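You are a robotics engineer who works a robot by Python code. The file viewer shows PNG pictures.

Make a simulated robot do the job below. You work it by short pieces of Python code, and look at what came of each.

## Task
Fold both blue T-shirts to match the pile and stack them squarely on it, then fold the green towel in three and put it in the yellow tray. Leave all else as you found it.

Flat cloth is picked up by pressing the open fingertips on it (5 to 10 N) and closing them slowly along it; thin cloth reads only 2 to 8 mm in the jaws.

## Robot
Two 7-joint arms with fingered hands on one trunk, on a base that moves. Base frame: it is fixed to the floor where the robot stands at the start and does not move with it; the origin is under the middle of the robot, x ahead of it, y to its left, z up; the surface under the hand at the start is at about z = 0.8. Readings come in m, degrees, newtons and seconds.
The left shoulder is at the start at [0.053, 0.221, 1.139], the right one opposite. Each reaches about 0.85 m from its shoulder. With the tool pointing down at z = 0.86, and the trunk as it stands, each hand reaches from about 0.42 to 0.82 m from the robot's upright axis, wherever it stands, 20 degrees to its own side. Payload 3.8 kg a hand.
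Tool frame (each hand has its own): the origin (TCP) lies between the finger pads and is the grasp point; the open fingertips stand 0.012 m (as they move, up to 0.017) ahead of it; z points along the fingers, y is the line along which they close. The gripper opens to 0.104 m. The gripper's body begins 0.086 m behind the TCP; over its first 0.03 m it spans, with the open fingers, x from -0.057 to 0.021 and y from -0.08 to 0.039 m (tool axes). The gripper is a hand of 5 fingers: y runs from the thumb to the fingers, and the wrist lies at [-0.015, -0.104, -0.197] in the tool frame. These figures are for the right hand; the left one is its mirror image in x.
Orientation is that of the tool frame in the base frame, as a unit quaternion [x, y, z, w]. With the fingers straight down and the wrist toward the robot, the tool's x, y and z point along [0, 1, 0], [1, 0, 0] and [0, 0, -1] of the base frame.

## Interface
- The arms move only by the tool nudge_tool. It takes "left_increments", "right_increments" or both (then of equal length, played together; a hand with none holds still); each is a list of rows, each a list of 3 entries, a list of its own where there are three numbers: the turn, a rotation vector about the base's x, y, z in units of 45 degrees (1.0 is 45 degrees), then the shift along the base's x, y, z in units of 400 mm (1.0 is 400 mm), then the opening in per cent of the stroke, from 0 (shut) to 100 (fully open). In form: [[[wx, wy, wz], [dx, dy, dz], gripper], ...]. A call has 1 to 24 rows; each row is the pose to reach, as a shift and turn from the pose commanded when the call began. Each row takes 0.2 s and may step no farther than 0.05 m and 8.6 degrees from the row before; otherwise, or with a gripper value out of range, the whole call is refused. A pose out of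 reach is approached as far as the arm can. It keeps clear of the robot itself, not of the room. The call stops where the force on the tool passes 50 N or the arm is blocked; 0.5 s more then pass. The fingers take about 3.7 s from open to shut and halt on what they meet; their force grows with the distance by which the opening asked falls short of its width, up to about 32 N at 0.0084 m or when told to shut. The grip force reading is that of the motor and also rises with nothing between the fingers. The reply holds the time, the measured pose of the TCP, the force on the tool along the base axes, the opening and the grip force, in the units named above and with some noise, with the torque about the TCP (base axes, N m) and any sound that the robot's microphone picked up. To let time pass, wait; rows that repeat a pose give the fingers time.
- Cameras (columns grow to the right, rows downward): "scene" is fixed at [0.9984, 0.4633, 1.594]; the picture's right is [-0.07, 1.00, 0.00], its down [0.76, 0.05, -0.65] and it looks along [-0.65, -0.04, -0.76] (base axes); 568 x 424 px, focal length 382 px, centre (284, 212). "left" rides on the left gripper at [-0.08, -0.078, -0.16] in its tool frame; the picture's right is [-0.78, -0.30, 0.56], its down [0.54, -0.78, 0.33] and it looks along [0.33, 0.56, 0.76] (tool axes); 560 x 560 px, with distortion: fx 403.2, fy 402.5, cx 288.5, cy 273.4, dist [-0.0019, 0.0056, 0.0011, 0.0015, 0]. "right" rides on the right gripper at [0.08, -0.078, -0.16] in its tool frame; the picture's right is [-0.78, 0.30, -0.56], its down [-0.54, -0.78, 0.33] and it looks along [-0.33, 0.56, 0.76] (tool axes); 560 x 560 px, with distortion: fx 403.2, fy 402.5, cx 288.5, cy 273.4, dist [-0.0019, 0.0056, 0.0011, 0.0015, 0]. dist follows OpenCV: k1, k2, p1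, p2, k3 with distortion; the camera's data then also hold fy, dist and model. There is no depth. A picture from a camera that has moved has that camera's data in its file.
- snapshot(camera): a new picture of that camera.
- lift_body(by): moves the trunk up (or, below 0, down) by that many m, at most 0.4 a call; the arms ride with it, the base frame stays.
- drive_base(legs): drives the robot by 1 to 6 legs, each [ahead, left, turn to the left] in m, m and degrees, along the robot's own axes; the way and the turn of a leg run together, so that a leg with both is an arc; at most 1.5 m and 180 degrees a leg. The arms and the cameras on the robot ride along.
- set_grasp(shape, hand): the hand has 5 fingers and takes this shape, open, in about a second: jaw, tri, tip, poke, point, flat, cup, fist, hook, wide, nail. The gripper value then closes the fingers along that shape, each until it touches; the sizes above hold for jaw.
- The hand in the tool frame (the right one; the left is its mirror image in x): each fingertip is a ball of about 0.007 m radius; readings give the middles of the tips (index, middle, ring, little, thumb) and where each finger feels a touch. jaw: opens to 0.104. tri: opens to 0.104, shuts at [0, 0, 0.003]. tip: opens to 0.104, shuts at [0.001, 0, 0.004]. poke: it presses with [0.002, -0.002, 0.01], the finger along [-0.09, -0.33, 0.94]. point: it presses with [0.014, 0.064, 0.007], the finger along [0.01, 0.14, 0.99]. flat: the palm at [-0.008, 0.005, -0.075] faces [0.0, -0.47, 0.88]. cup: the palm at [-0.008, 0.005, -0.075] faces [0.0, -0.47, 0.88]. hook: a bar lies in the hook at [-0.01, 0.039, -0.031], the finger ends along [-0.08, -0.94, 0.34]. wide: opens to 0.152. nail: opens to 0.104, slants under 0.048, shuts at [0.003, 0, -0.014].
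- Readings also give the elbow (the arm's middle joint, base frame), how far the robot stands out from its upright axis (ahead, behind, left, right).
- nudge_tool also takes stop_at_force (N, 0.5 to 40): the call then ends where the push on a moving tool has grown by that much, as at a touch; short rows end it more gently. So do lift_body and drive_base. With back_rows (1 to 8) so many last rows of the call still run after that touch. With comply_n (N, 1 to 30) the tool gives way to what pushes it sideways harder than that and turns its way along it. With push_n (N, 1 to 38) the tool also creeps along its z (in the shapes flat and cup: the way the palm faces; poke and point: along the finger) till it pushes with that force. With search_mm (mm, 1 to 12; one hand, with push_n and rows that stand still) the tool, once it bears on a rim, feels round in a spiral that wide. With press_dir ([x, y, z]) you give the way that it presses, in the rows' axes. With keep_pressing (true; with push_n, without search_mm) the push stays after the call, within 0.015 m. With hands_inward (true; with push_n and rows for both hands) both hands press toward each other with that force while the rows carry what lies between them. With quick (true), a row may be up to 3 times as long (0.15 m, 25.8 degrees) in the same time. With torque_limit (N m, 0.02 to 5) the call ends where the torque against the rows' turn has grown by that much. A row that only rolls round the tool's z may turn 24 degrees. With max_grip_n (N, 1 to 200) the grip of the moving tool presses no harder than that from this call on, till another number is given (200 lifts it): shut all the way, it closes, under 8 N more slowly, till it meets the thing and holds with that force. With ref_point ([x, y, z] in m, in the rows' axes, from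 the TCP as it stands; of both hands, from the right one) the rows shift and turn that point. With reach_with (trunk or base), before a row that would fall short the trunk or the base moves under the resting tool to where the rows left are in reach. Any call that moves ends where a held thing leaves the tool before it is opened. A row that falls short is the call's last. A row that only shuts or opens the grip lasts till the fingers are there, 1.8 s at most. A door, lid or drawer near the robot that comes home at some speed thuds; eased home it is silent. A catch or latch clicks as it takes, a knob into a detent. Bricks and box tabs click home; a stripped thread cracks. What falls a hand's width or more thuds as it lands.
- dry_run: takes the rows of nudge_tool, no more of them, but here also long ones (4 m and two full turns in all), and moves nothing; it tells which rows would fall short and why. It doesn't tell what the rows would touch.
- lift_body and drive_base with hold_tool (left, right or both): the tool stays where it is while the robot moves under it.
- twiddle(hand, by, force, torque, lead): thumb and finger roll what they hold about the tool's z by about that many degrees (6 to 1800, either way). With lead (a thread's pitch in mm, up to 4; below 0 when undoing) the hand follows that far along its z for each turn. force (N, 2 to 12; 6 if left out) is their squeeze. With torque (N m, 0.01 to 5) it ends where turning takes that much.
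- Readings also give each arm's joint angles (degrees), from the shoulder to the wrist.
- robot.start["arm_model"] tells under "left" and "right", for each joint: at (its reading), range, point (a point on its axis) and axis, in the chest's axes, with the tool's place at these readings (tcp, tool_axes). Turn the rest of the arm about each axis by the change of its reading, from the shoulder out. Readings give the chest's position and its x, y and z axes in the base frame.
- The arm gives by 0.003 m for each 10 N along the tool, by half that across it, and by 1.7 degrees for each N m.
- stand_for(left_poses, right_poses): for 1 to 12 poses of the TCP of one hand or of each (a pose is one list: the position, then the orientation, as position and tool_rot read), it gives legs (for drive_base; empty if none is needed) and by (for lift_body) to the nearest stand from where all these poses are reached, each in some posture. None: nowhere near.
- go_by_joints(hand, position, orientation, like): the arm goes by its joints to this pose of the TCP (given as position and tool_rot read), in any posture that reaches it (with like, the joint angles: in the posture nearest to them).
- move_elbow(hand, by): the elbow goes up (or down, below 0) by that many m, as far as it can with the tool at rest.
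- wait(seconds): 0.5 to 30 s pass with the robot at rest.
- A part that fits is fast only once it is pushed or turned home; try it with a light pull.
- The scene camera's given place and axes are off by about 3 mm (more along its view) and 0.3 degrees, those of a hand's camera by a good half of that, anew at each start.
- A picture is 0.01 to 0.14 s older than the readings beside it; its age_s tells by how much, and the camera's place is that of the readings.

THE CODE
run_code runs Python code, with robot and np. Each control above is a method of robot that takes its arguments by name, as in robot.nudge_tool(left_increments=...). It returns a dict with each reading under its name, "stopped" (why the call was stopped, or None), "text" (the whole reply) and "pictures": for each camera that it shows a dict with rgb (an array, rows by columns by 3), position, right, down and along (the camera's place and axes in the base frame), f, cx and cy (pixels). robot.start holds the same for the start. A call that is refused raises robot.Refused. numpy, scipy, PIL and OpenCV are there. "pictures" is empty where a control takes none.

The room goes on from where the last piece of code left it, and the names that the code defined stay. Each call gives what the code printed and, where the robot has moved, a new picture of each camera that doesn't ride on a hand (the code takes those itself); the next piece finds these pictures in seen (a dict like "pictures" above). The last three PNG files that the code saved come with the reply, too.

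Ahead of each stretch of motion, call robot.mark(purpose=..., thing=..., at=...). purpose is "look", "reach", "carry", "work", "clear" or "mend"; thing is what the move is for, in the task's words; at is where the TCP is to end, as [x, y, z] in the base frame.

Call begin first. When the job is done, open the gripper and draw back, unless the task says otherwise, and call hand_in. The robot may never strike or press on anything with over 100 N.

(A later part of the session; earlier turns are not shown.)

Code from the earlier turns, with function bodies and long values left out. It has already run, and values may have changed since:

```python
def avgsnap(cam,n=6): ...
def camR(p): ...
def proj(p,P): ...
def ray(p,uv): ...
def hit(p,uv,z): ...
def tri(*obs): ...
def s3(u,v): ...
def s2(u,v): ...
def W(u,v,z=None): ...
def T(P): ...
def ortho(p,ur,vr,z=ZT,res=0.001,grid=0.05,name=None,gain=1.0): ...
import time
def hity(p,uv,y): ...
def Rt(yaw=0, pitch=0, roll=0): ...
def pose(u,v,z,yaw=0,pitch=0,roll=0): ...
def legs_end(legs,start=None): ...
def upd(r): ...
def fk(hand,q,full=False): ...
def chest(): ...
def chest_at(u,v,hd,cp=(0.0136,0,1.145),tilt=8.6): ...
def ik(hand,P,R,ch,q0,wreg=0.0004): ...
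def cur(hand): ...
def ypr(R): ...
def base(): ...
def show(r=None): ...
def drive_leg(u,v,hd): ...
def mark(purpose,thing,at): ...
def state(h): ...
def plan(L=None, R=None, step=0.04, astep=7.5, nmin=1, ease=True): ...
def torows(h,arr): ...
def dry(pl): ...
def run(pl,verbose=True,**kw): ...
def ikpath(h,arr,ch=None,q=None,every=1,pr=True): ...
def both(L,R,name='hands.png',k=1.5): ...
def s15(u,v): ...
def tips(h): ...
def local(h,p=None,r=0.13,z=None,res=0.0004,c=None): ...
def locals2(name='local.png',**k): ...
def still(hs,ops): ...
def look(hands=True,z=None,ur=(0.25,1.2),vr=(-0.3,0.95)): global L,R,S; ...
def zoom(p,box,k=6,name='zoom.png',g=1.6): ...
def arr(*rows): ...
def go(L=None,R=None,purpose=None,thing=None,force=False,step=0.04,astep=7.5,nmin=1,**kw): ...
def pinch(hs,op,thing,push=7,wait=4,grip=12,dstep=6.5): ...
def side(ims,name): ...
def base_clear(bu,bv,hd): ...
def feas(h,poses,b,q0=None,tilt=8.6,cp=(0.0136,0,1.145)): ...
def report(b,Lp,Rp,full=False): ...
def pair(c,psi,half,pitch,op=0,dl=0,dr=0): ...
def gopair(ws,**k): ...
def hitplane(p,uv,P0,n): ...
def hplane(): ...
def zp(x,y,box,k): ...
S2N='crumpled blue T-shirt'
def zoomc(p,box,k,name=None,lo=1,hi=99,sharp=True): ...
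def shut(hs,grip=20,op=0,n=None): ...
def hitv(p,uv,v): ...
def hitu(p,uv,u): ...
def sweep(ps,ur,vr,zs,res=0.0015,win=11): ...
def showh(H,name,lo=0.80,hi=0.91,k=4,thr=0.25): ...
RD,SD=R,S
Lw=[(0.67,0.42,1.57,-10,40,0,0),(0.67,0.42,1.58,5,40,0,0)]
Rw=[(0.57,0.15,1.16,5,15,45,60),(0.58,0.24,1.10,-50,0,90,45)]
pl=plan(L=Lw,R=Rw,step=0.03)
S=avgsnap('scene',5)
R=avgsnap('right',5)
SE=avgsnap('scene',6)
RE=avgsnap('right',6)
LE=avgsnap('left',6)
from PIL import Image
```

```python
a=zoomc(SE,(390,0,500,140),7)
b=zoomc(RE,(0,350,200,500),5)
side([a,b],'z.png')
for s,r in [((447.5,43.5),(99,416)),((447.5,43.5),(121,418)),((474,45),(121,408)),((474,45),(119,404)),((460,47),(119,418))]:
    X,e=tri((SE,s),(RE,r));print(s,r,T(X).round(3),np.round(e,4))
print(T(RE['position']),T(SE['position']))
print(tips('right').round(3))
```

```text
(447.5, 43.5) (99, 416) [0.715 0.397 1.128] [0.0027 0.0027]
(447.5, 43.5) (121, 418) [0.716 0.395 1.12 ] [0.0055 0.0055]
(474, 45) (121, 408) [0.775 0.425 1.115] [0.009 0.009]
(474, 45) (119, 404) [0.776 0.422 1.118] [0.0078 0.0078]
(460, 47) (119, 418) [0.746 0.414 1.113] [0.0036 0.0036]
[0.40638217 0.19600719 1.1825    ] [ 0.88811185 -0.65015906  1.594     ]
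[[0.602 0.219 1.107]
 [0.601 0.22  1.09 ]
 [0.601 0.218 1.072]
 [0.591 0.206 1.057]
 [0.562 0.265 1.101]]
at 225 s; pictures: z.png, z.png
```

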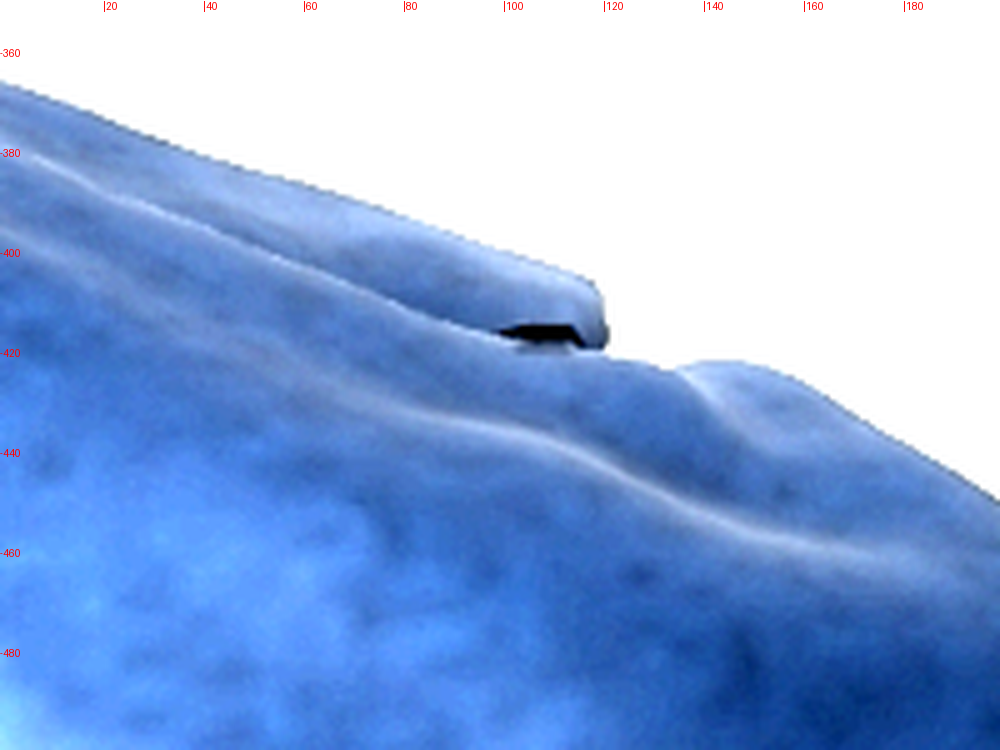

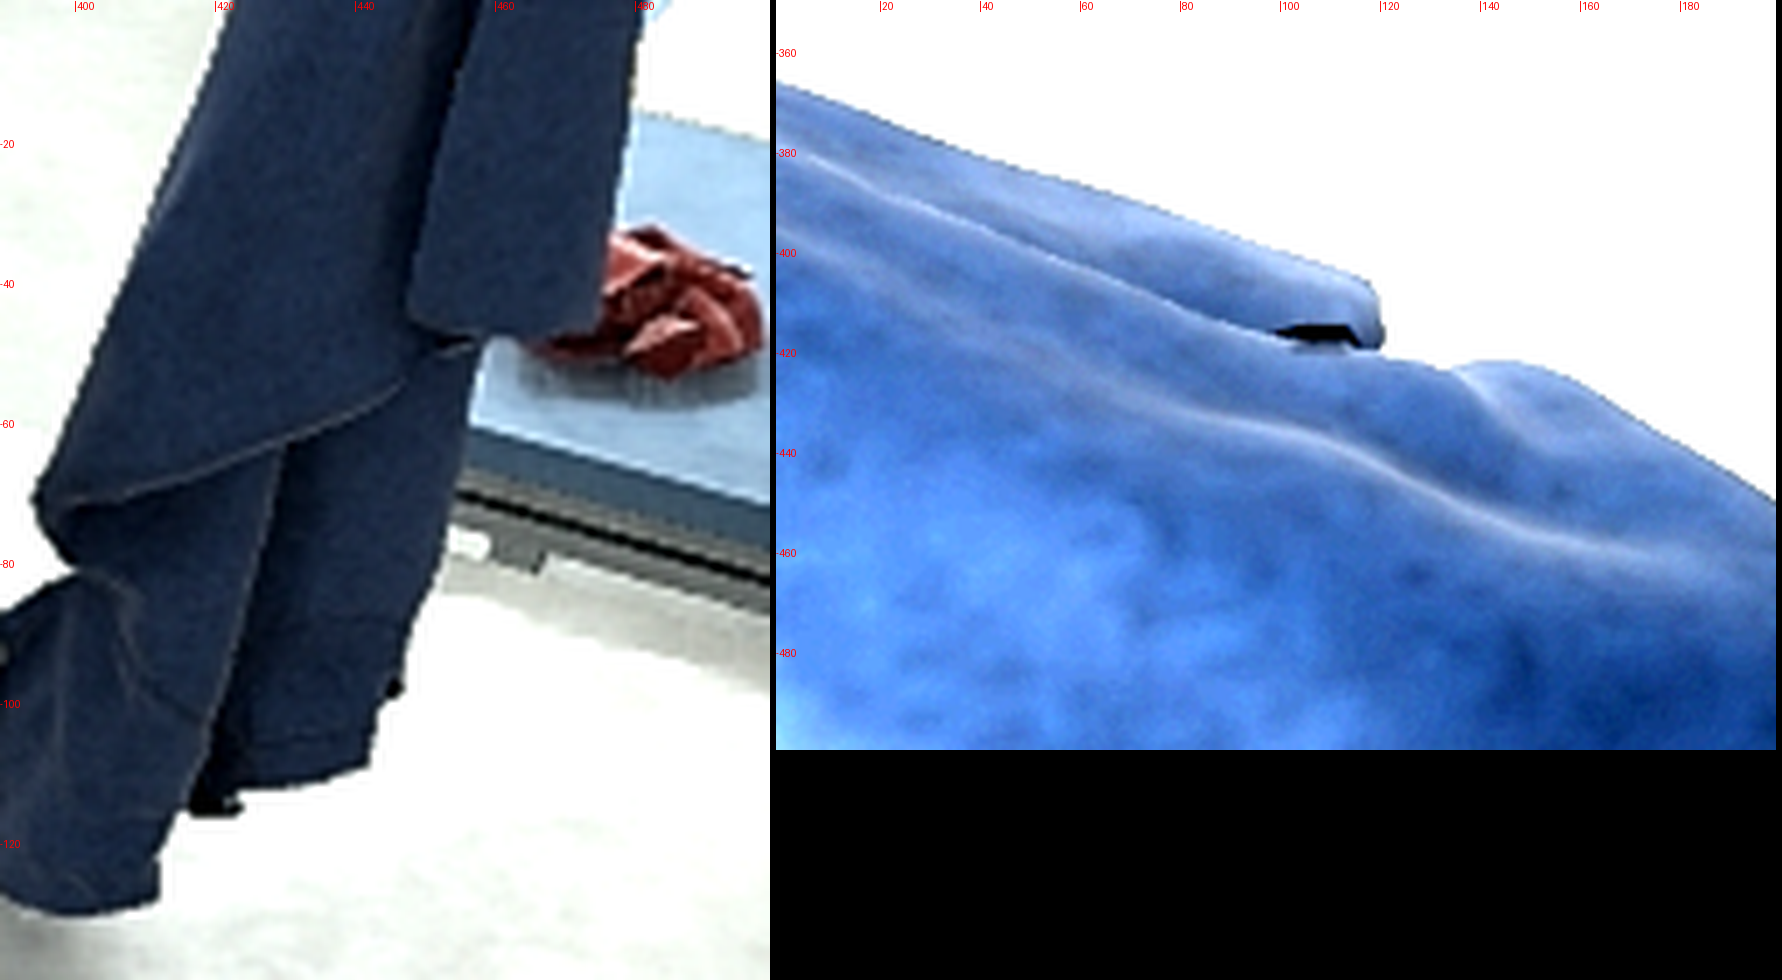

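```python
r=go(R=[(0.705,0.328,1.14,-25,0,90,45)],purpose='reach',thing=S2N)
SF=avgsnap('scene',6); RF=avgsnap('right',6)
a=zoomc(SF,(370,0,500,140),6)
b=zoomc(RF,(0,200,360,560),3)
side([a,b],'z.png')
Image.fromarray(RF['rgb']).resize((1120,1120),Image.LANCZOS).save('r.png')
print(T(RF['position']),tips('right').round(3))
```

```text
stopped: None []
t 228.9 base [ 0.098  0.454 -9.8  ] trunk [-0.38, 0.076] out [0.67, 0.35, 0.33, 0.4]
left [0.669 0.42  1.581] [ 4.9 40.  -0.2] F [-0.5 -0.2 -1.6] gap 0.0 gf 24.0 q [ 111    8  -50   73   19 -100   46] el [0.42 0.64 1.43]
right [0.705 0.328 1.14 ] [-25.2   0.   90.1] F [-0.6  0.1  0.1] gap 0.0464 gf 0.0 q [ 30  23 -31  88  74 -15  51] el [0.21 0.11 1.08]
[0.56611608 0.21599268 1.2209    ] [[0.735 0.318 1.147]
 [0.733 0.318 1.13 ]
 [0.734 0.317 1.112]
 [0.73  0.302 1.097]
 [0.679 0.343 1.14 ]]
at 230 s; pictures: scene, z.png, z.png, r.png
```

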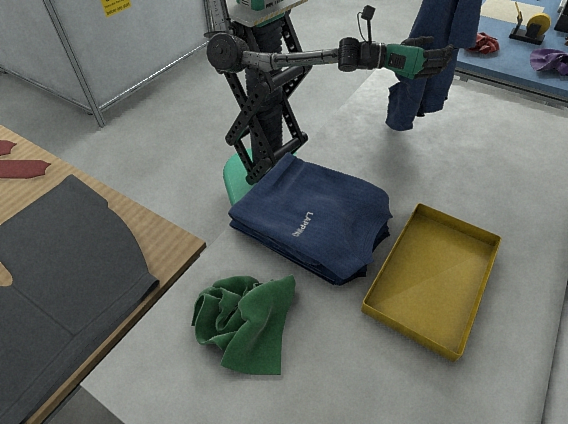

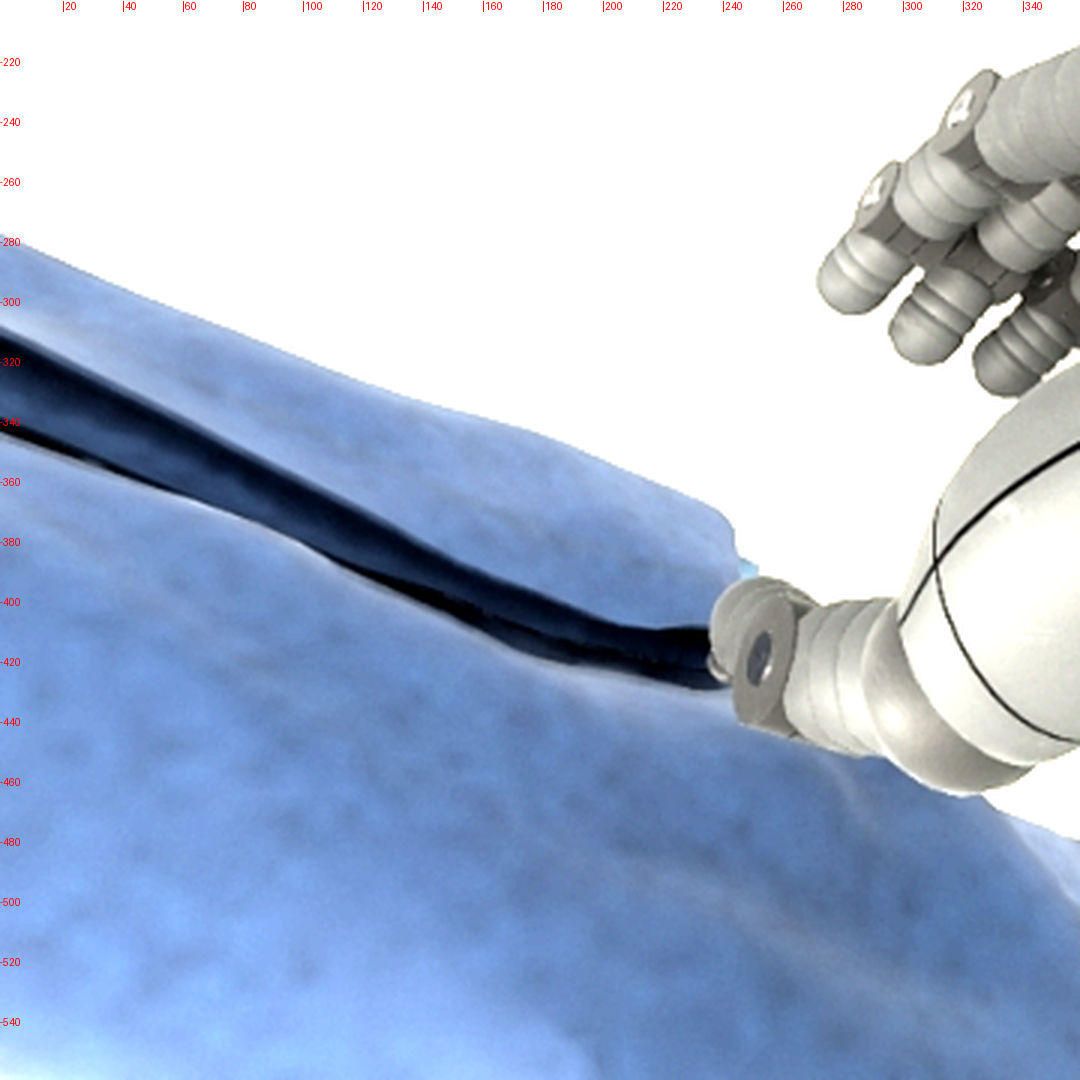

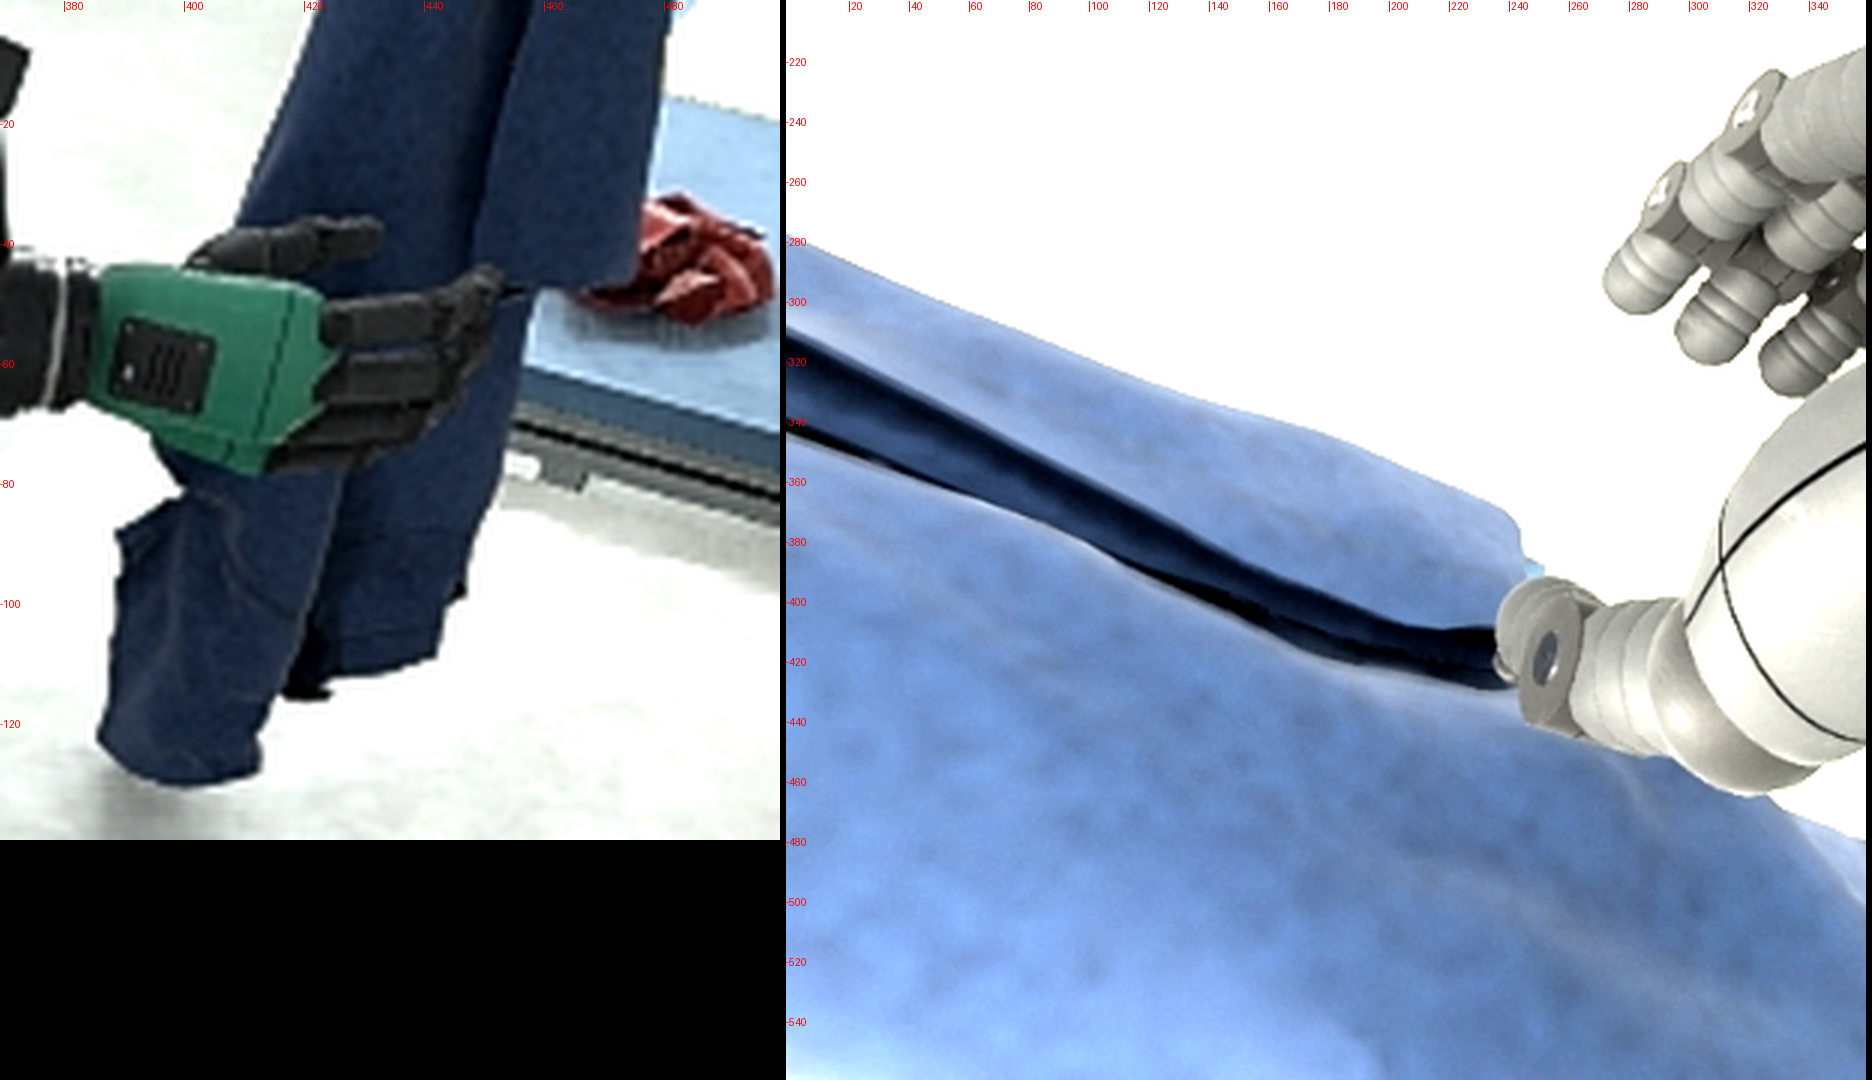

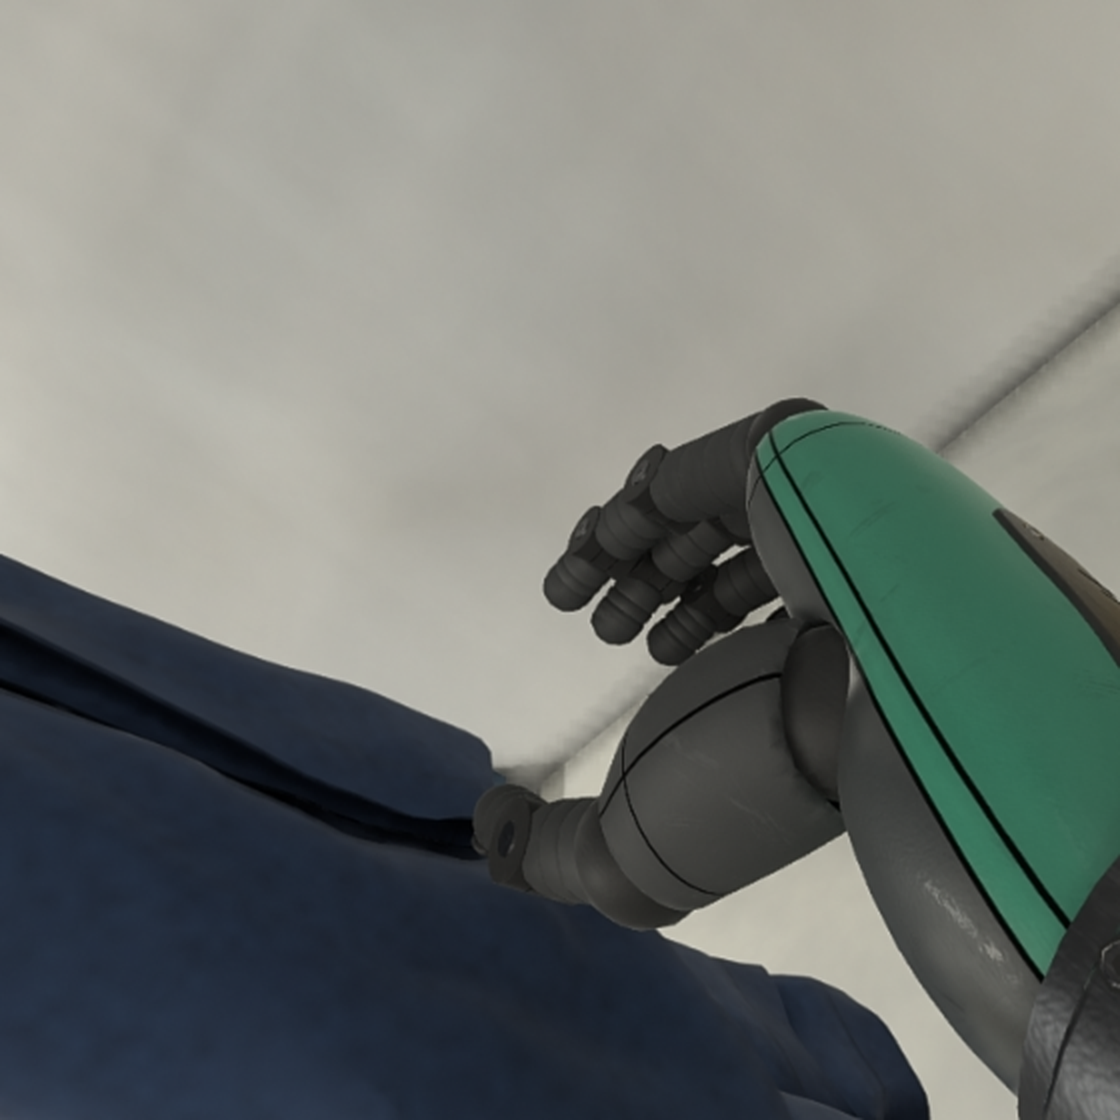

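```python
def plane2(p,a,b):
    n=np.cross(ray(p,a),ray(p,b));return p['position'],n/np.linalg.norm(n)
P0,n=plane2(SE,(456,2),(447.5,40))
for uv in [(2,309),(60,337),(120,368),(160,390),(185,401),(205,408),(233,407)]:
    X=hitplane(RF,uv,P0,n);print('edge',uv,T(X).round(3),proj(SE,X).round(1),proj(RE,X).round(1))
P0,n=plane2(SE,(480,2),(474.5,42))
for uv in [(2,278),(120,328),(180,344),(236,368)]:
    X=hitplane(RF,uv,P0,n);print('fold',uv,T(X).round(3),proj(SE,X).round(1),proj(RE,X).round(1))
P0,n=plane2(RE,(10,381),(97,415))
for uv in [(2,344),(90,376),(140,402),(180,420),(233,429)]:
    X=hitplane(RF,uv,P0,n);print('bulge',uv,T(X).round(3),proj(SE,X).round(1),proj(RE,X).round(1))
print(proj(SF,W(0.679,0.343,1.14)),proj(SF,W(0.735,0.318,1.147)),proj(RF,W(0.679,0.343,1.14)),proj(RF,W(0.735,0.318,1.147)))
zoom(RF,(100,320,300,460),k=7,name='z.png',g=2.6)
```

```text
edge (2, 309) [0.703 0.388 1.252] [458.7 -10.2] [-68.4 340. ]
edge (60, 337) [0.705 0.391 1.225] [456.    1.9] [-26.6 359.7]
edge (120, 368) [0.707 0.394 1.193] [453.   15.5] [ 18.3 382.7]
edge (160, 390) [0.709 0.398 1.169] [450.8  25.4] [ 49.5 399.9]
edge (185, 401) [0.71  0.399 1.153] [449.3  31.7] [ 69.5 408.4]
edge (205, 408) [0.712 0.398 1.14 ] [448.2  36.9] [ 85.7 413.6]
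edge (233, 407) [0.715 0.39  1.127] [446.7  43.6] [108.  410.8]
fold (2, 278) [0.744 0.417 1.269] [482.8 -18.3] [-79.7 338.2]
fold (120, 328) [0.758 0.424 1.2  ] [478.5  13.2] [ 15.  376.6]
fold (180, 344) [0.768 0.421 1.16 ] [476.   31.2] [ 66.  388.4]
fold (236, 368) [0.779 0.426 1.111] [473.3  50.5] [115.1 408.5]
bulge (2, 344) [0.682 0.381 1.242] [447.4  -6.2] [-63.9 352.3]
bulge (90, 376) [0.687 0.383 1.205] [445.   10.2] [ -2.2 376.3]
bulge (140, 402) [0.684 0.379 1.181] [440.   20.7] [ 35.  390.8]
bulge (180, 420) [0.683 0.378 1.16 ] [437.1  29.3] [ 65.  402.5]
bulge (233, 429) [0.698 0.386 1.127] [439.8  42.6] [107. 419.]
[428.492624    42.32821063] [448.41665679  49.53303511] [257.85707824 409.94490931] [285.38500407 291.15120383]
at 230 s; pictures: z.png
```

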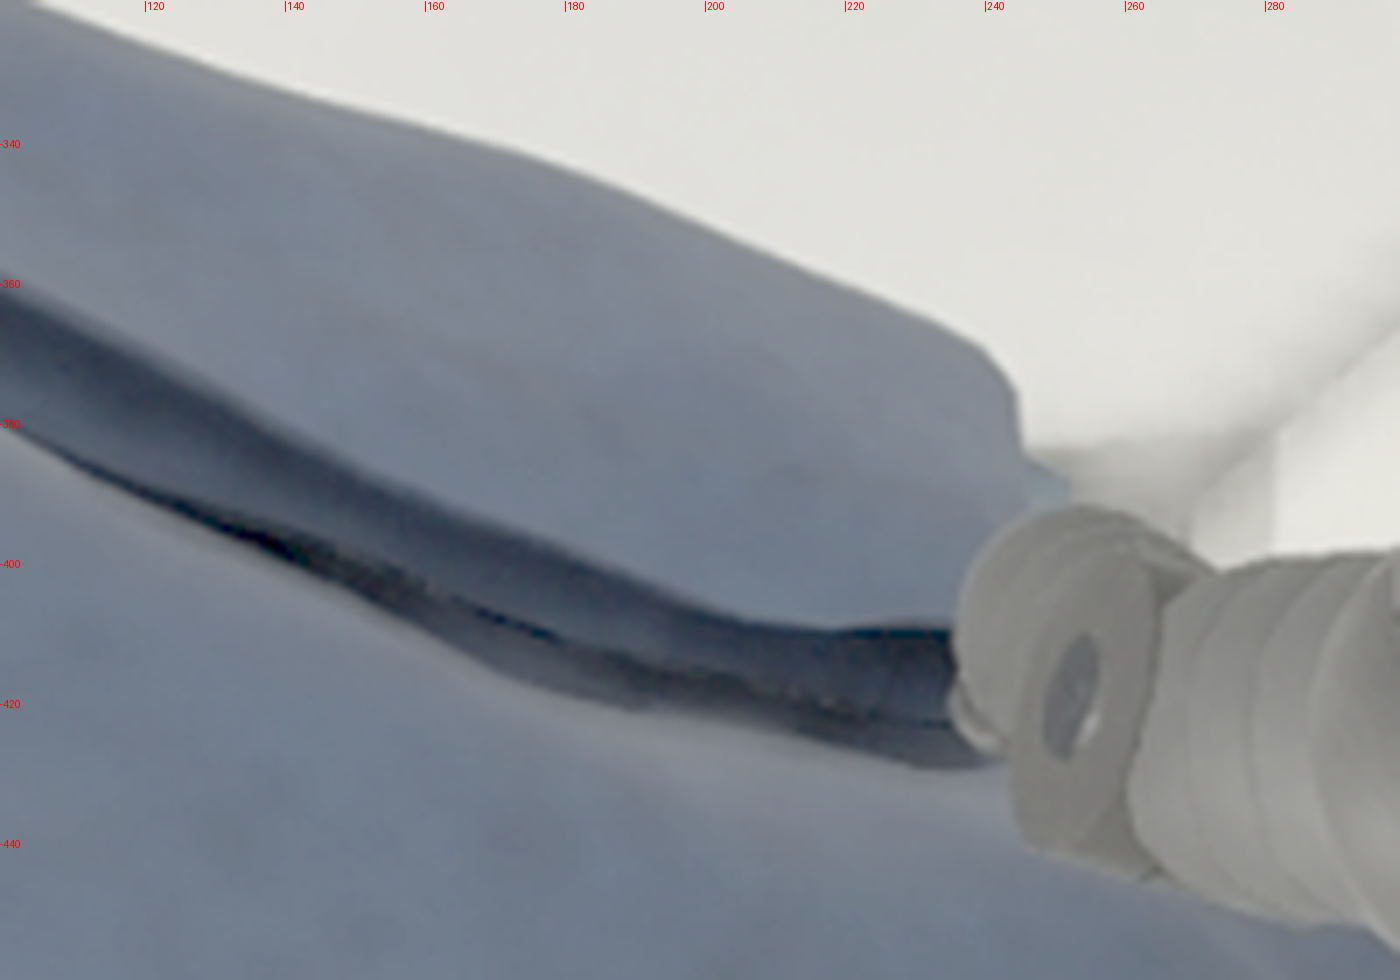

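```python
r=go(R=[(0.722,0.370,1.138,-22,0,90,45),(0.730,0.392,1.140,-25,0,90,45)],purpose='reach',thing=S2N,step=0.012)
SG=avgsnap('scene',6); RG=avgsnap('right',6)
a=zoomc(SG,(370,0,500,140),6,name='/tmp/a.png')
b=zoom(RG,(60,200,400,520),k=3,name='/tmp/b.png',g=2.2)
side([a,b],'z.png')
print(T(RG['position']),tips('right').round(3))
```

```text
stopped: None []
t 234.0 base [ 0.098  0.454 -9.7  ] trunk [-0.38, 0.076] out [0.69, 0.35, 0.33, 0.34]
left [0.67 0.42 1.58] [ 4.9 40.  -0.2] F [-0.5 -0.3 -1.3] gap 0.0 gf 23.4 q [ 111    8  -50   73   19 -100   46] el [0.42 0.64 1.43]
right [0.731 0.392 1.139] [-24.8   0.1  90. ] F [-0.6  0.   0.1] gap 0.0464 gf 0.0 q [ 33  13 -33  81  60 -14  58] el [0.24 0.16 1.08]
[0.59190965 0.27934827 1.221     ] [[0.761 0.382 1.146]
 [0.76  0.382 1.129]
 [0.76  0.381 1.111]
 [0.757 0.366 1.097]
 [0.705 0.407 1.14 ]]
at 235 s; pictures: scene, a.png, b.png, z.png
```

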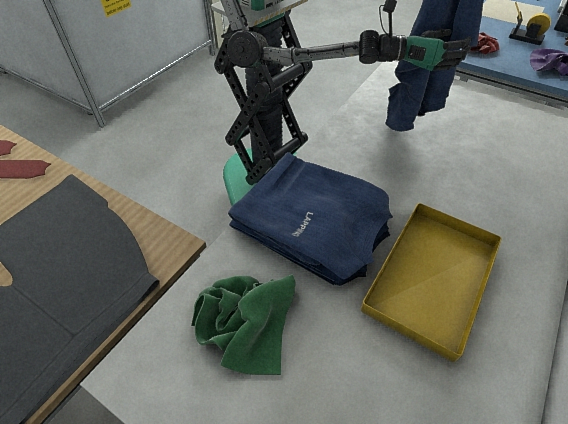

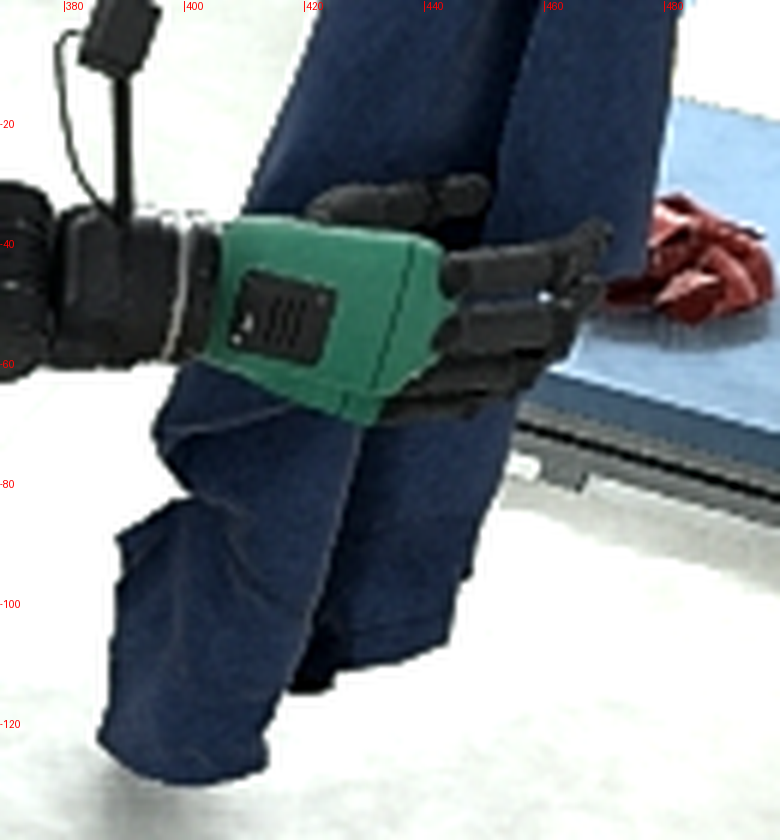

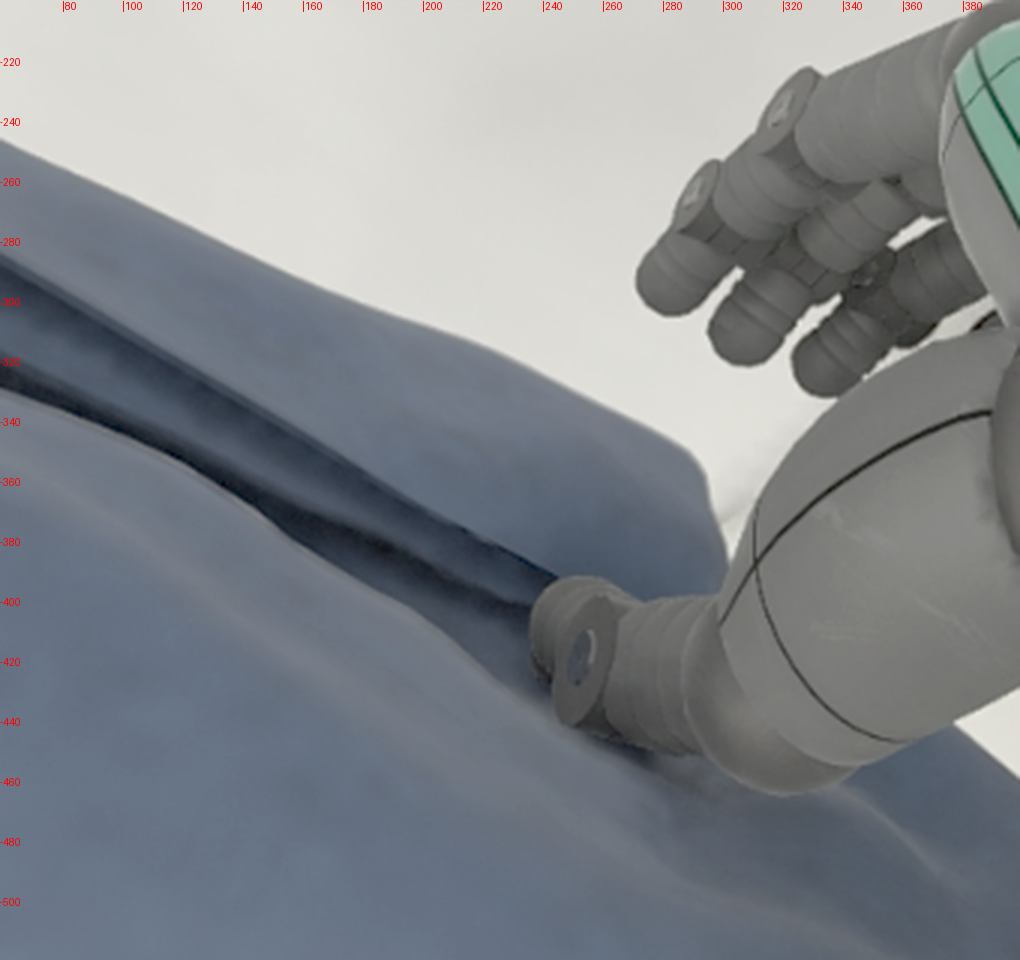

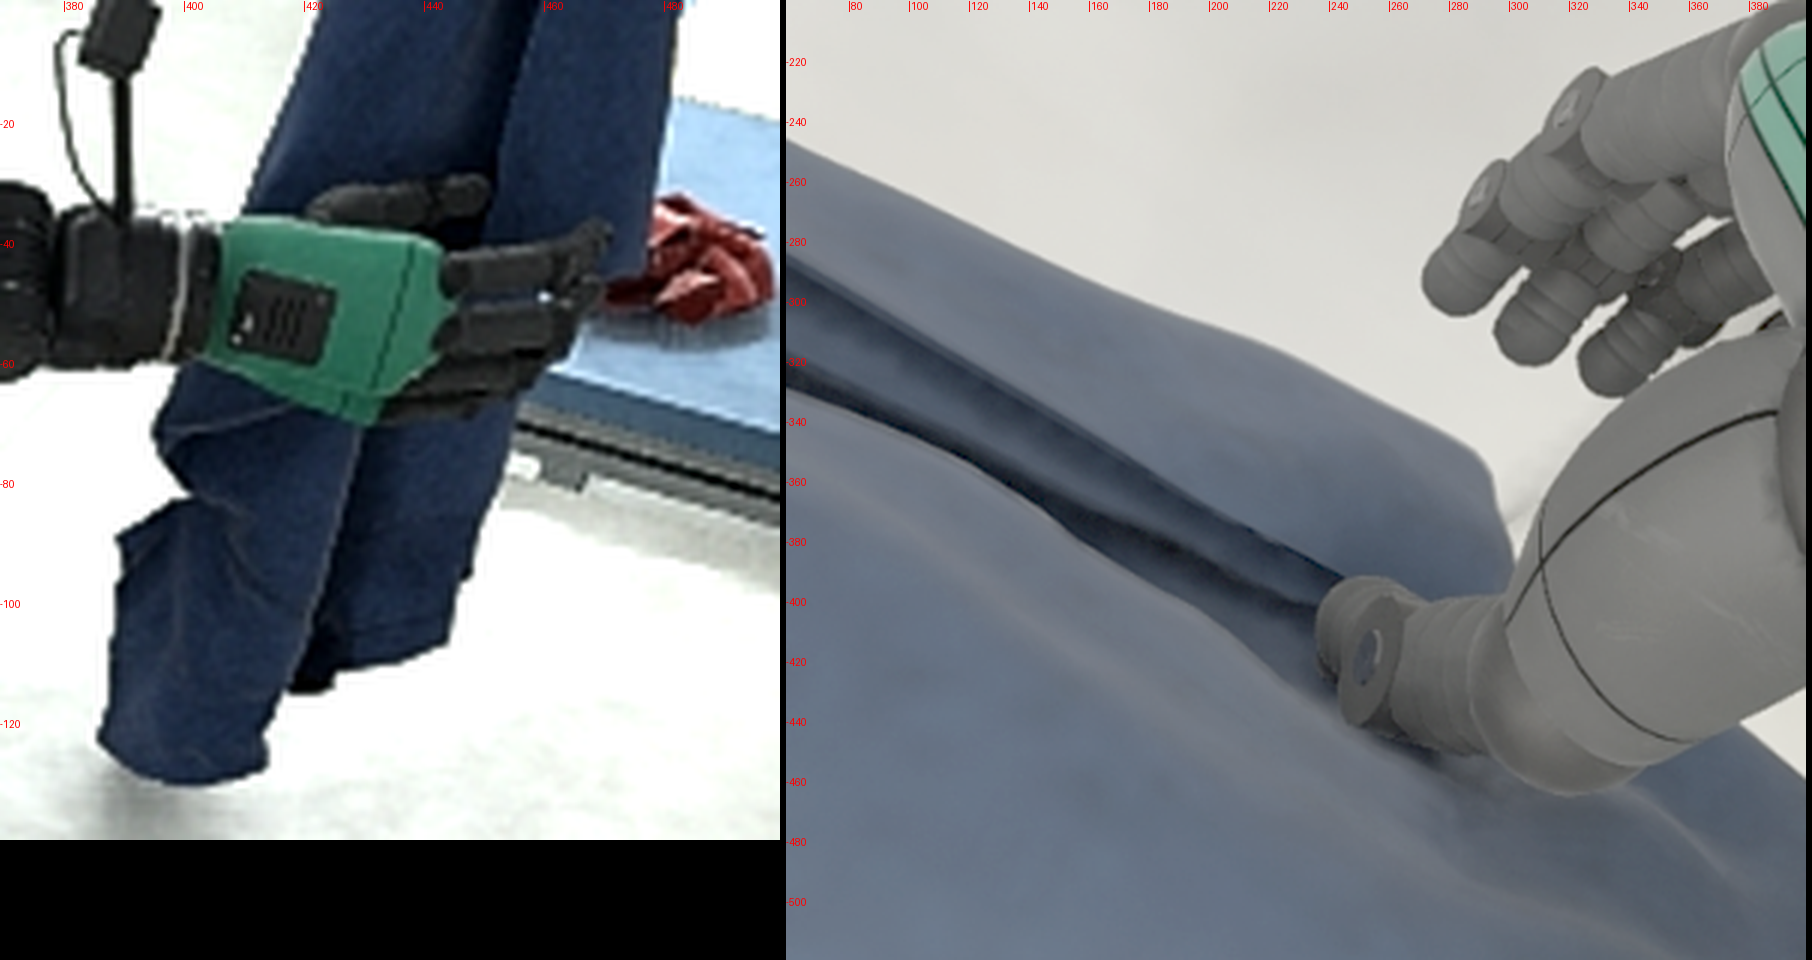

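```python
off=np.array([1.5,-3])
zoomc(SG,(425,0,490,60),14,name='a.png')
zoom(RG,(140,320,320,470),k=7,name='b.png',g=2.6)
P0,n=plane2(SG,np.array((458,2))-off,np.array((451.3,32))-off)
for uv in [(60,287),(160,345),(200,369),(240,390)]:
    X=hitplane(RG,uv,P0,n);print('edge',uv,T(X).round(3),(proj(SG,X)+off).round(1))
P0,n=plane2(SG,np.array((482,2))-off,np.array((477,42))-off)
for uv in [(60,246),(160,290),(220,316),(290,352)]:
    X=hitplane(RG,uv,P0,n);print('fold',uv,T(X).round(3),(proj(SG,X)+off).round(1))
print(proj(SG,W(0.705,0.407,1.14))+off,proj(SG,W(0.761,0.382,1.146))+off)
```

```text
edge (60, 287) [0.705 0.399 1.234] [459.8  -6.1]
edge (160, 345) [0.708 0.404 1.192] [455.8  11.9]
edge (200, 369) [0.71  0.407 1.171] [453.9  20.1]
edge (240, 390) [0.711 0.409 1.149] [452.   28.8]
fold (60, 246) [0.749 0.423 1.248] [483.7 -11.9]
fold (160, 290) [0.761 0.425 1.198] [480.9  11.1]
fold (220, 316) [0.77  0.427 1.161] [478.8  27.2]
fold (290, 352) [0.783 0.433 1.104] [476.1  49.5]
[448.1304005   32.07182551] [468.10731832  39.18276547]
at 235 s; pictures: a.png, b.png
```

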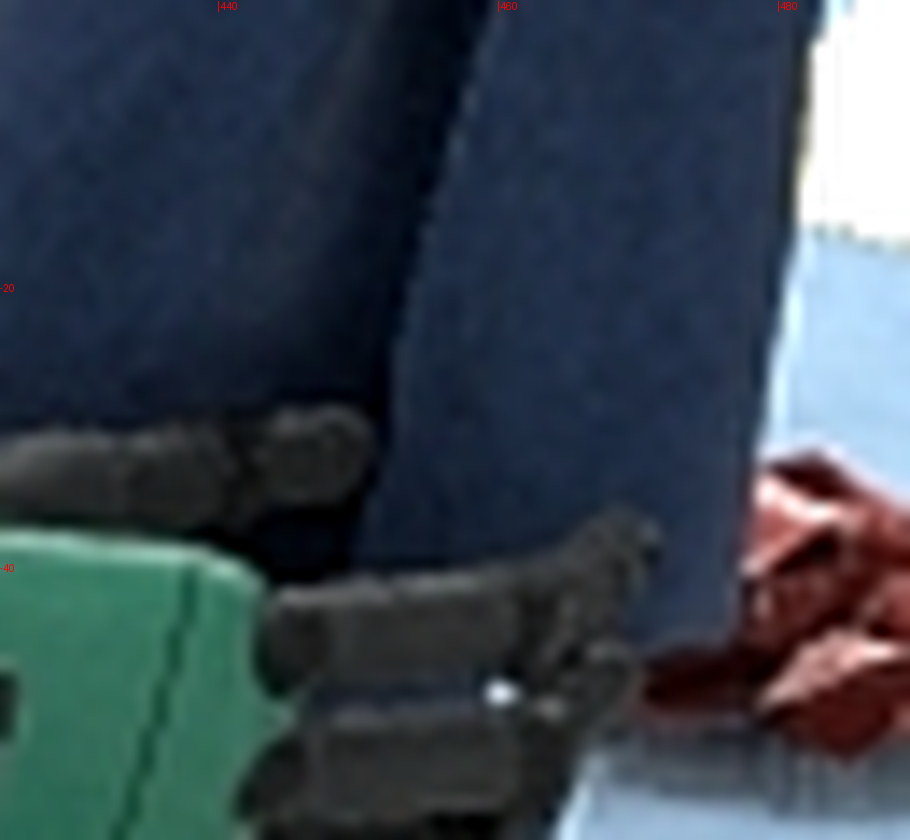

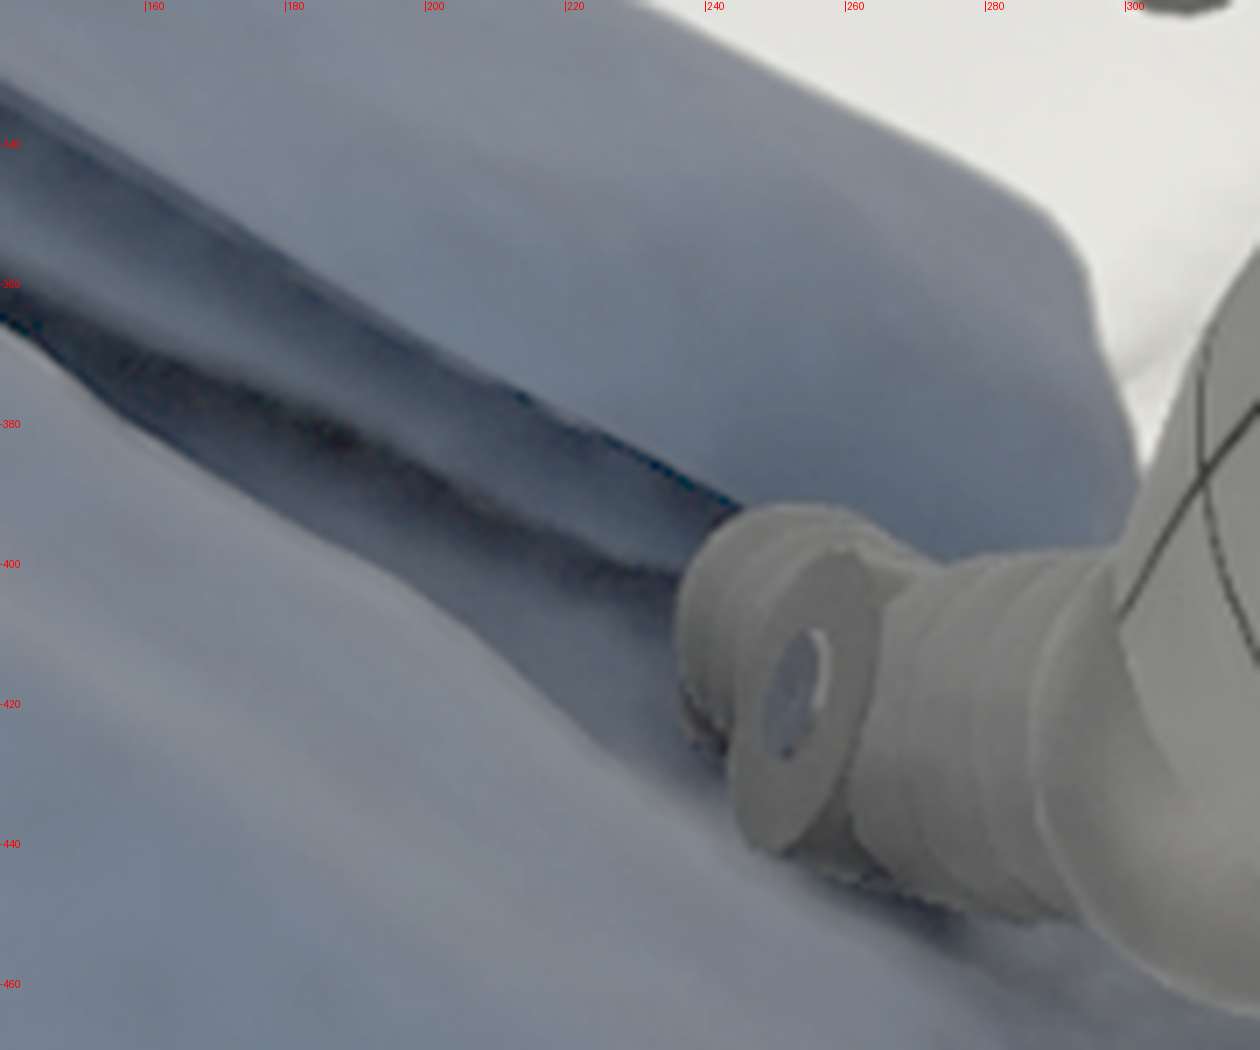

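```python
def byth(tu,tv,z,az,op,pitch=0,roll=90):
    a=np.radians(az);h=0.008+0.052*op/100*0.95
    return (tu+h*np.sin(a)-0.002*np.cos(a),tv-h*np.cos(a)-0.002*np.sin(a),z,az-90,pitch,roll,op)
print(np.round(byth(0.705,0.407,1.14,65,45),3))
ws=[byth(0.704,0.409,1.139,78,45),byth(0.706,0.420,1.138,88,45)]
print(np.round(ws,3))
pl=plan(R=ws,step=0.012,astep=5);print(dry(pl))
print([ (j['at'],j['range']) for j in robot.start['arm_model']['right']['joints']] if 'joints' in robot.start['arm_model']['right'] else robot.start['arm_model']['right'].keys())
```

```text
[  0.732   0.392   1.14  -25.      0.     90.     45.   ]
[[  0.733   0.401   1.139 -12.      0.     90.     45.   ]
 [  0.736   0.417   1.138  -2.      0.     90.     45.   ]]
[('every row is in reach', '')]
dict_keys(['at', 'range', 'point', 'axis', 'slides', 'tcp', 'tool_axes'])
at 237 s; pictures: scene
```

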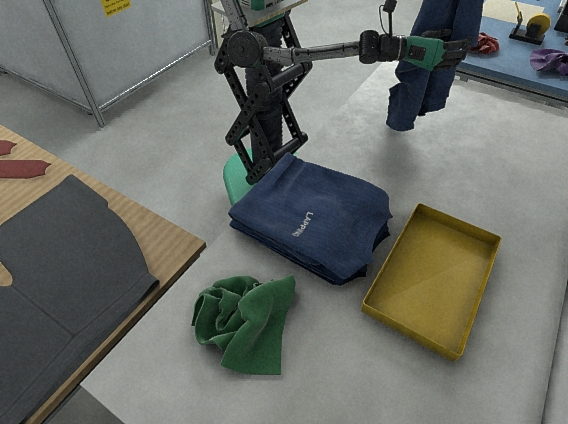

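```python
ws=[byth(0.704,0.409,1.139,76,45),byth(0.706,0.421,1.138,81,45)]
r=go(R=ws,purpose='reach',thing=S2N,step=0.010,astep=5)
SG=avgsnap('scene',6); RG=avgsnap('right',6)
a=zoomc(SG,(415,0,495,70),11,name='/tmp/a.png')
b=zoom(RG,(100,240,380,500),k=4,name='/tmp/b.png',g=2.4)
side([a,b],'z.png')
print(T(RG['position']),tips('right').round(3))
```

```text
stopped: None []
t 241.2 base [ 0.098  0.454 -9.7  ] trunk [-0.38, 0.076] out [0.7, 0.35, 0.33, 0.33]
left [0.67  0.419 1.58 ] [ 4.9 40.  -0.2] F [-0.6 -0.2 -1.4] gap 0.0 gf 23.9 q [ 111    8  -50   73   19 -100   46] el [0.42 0.64 1.43]
right [0.735 0.414 1.139] [-9.  -0.2 90.1] F [-0.6 -0.1  0. ] gap 0.0464 gf 0.1 q [ 42  10 -33  65 106 -30  15] el [0.28 0.16 1.11]
[0.63201368 0.26836162 1.2199    ] [[0.766 0.413 1.145]
 [0.765 0.413 1.129]
 [0.766 0.412 1.111]
 [0.766 0.396 1.096]
 [0.706 0.422 1.14 ]]
at 242 s; pictures: scene, a.png, b.png
```

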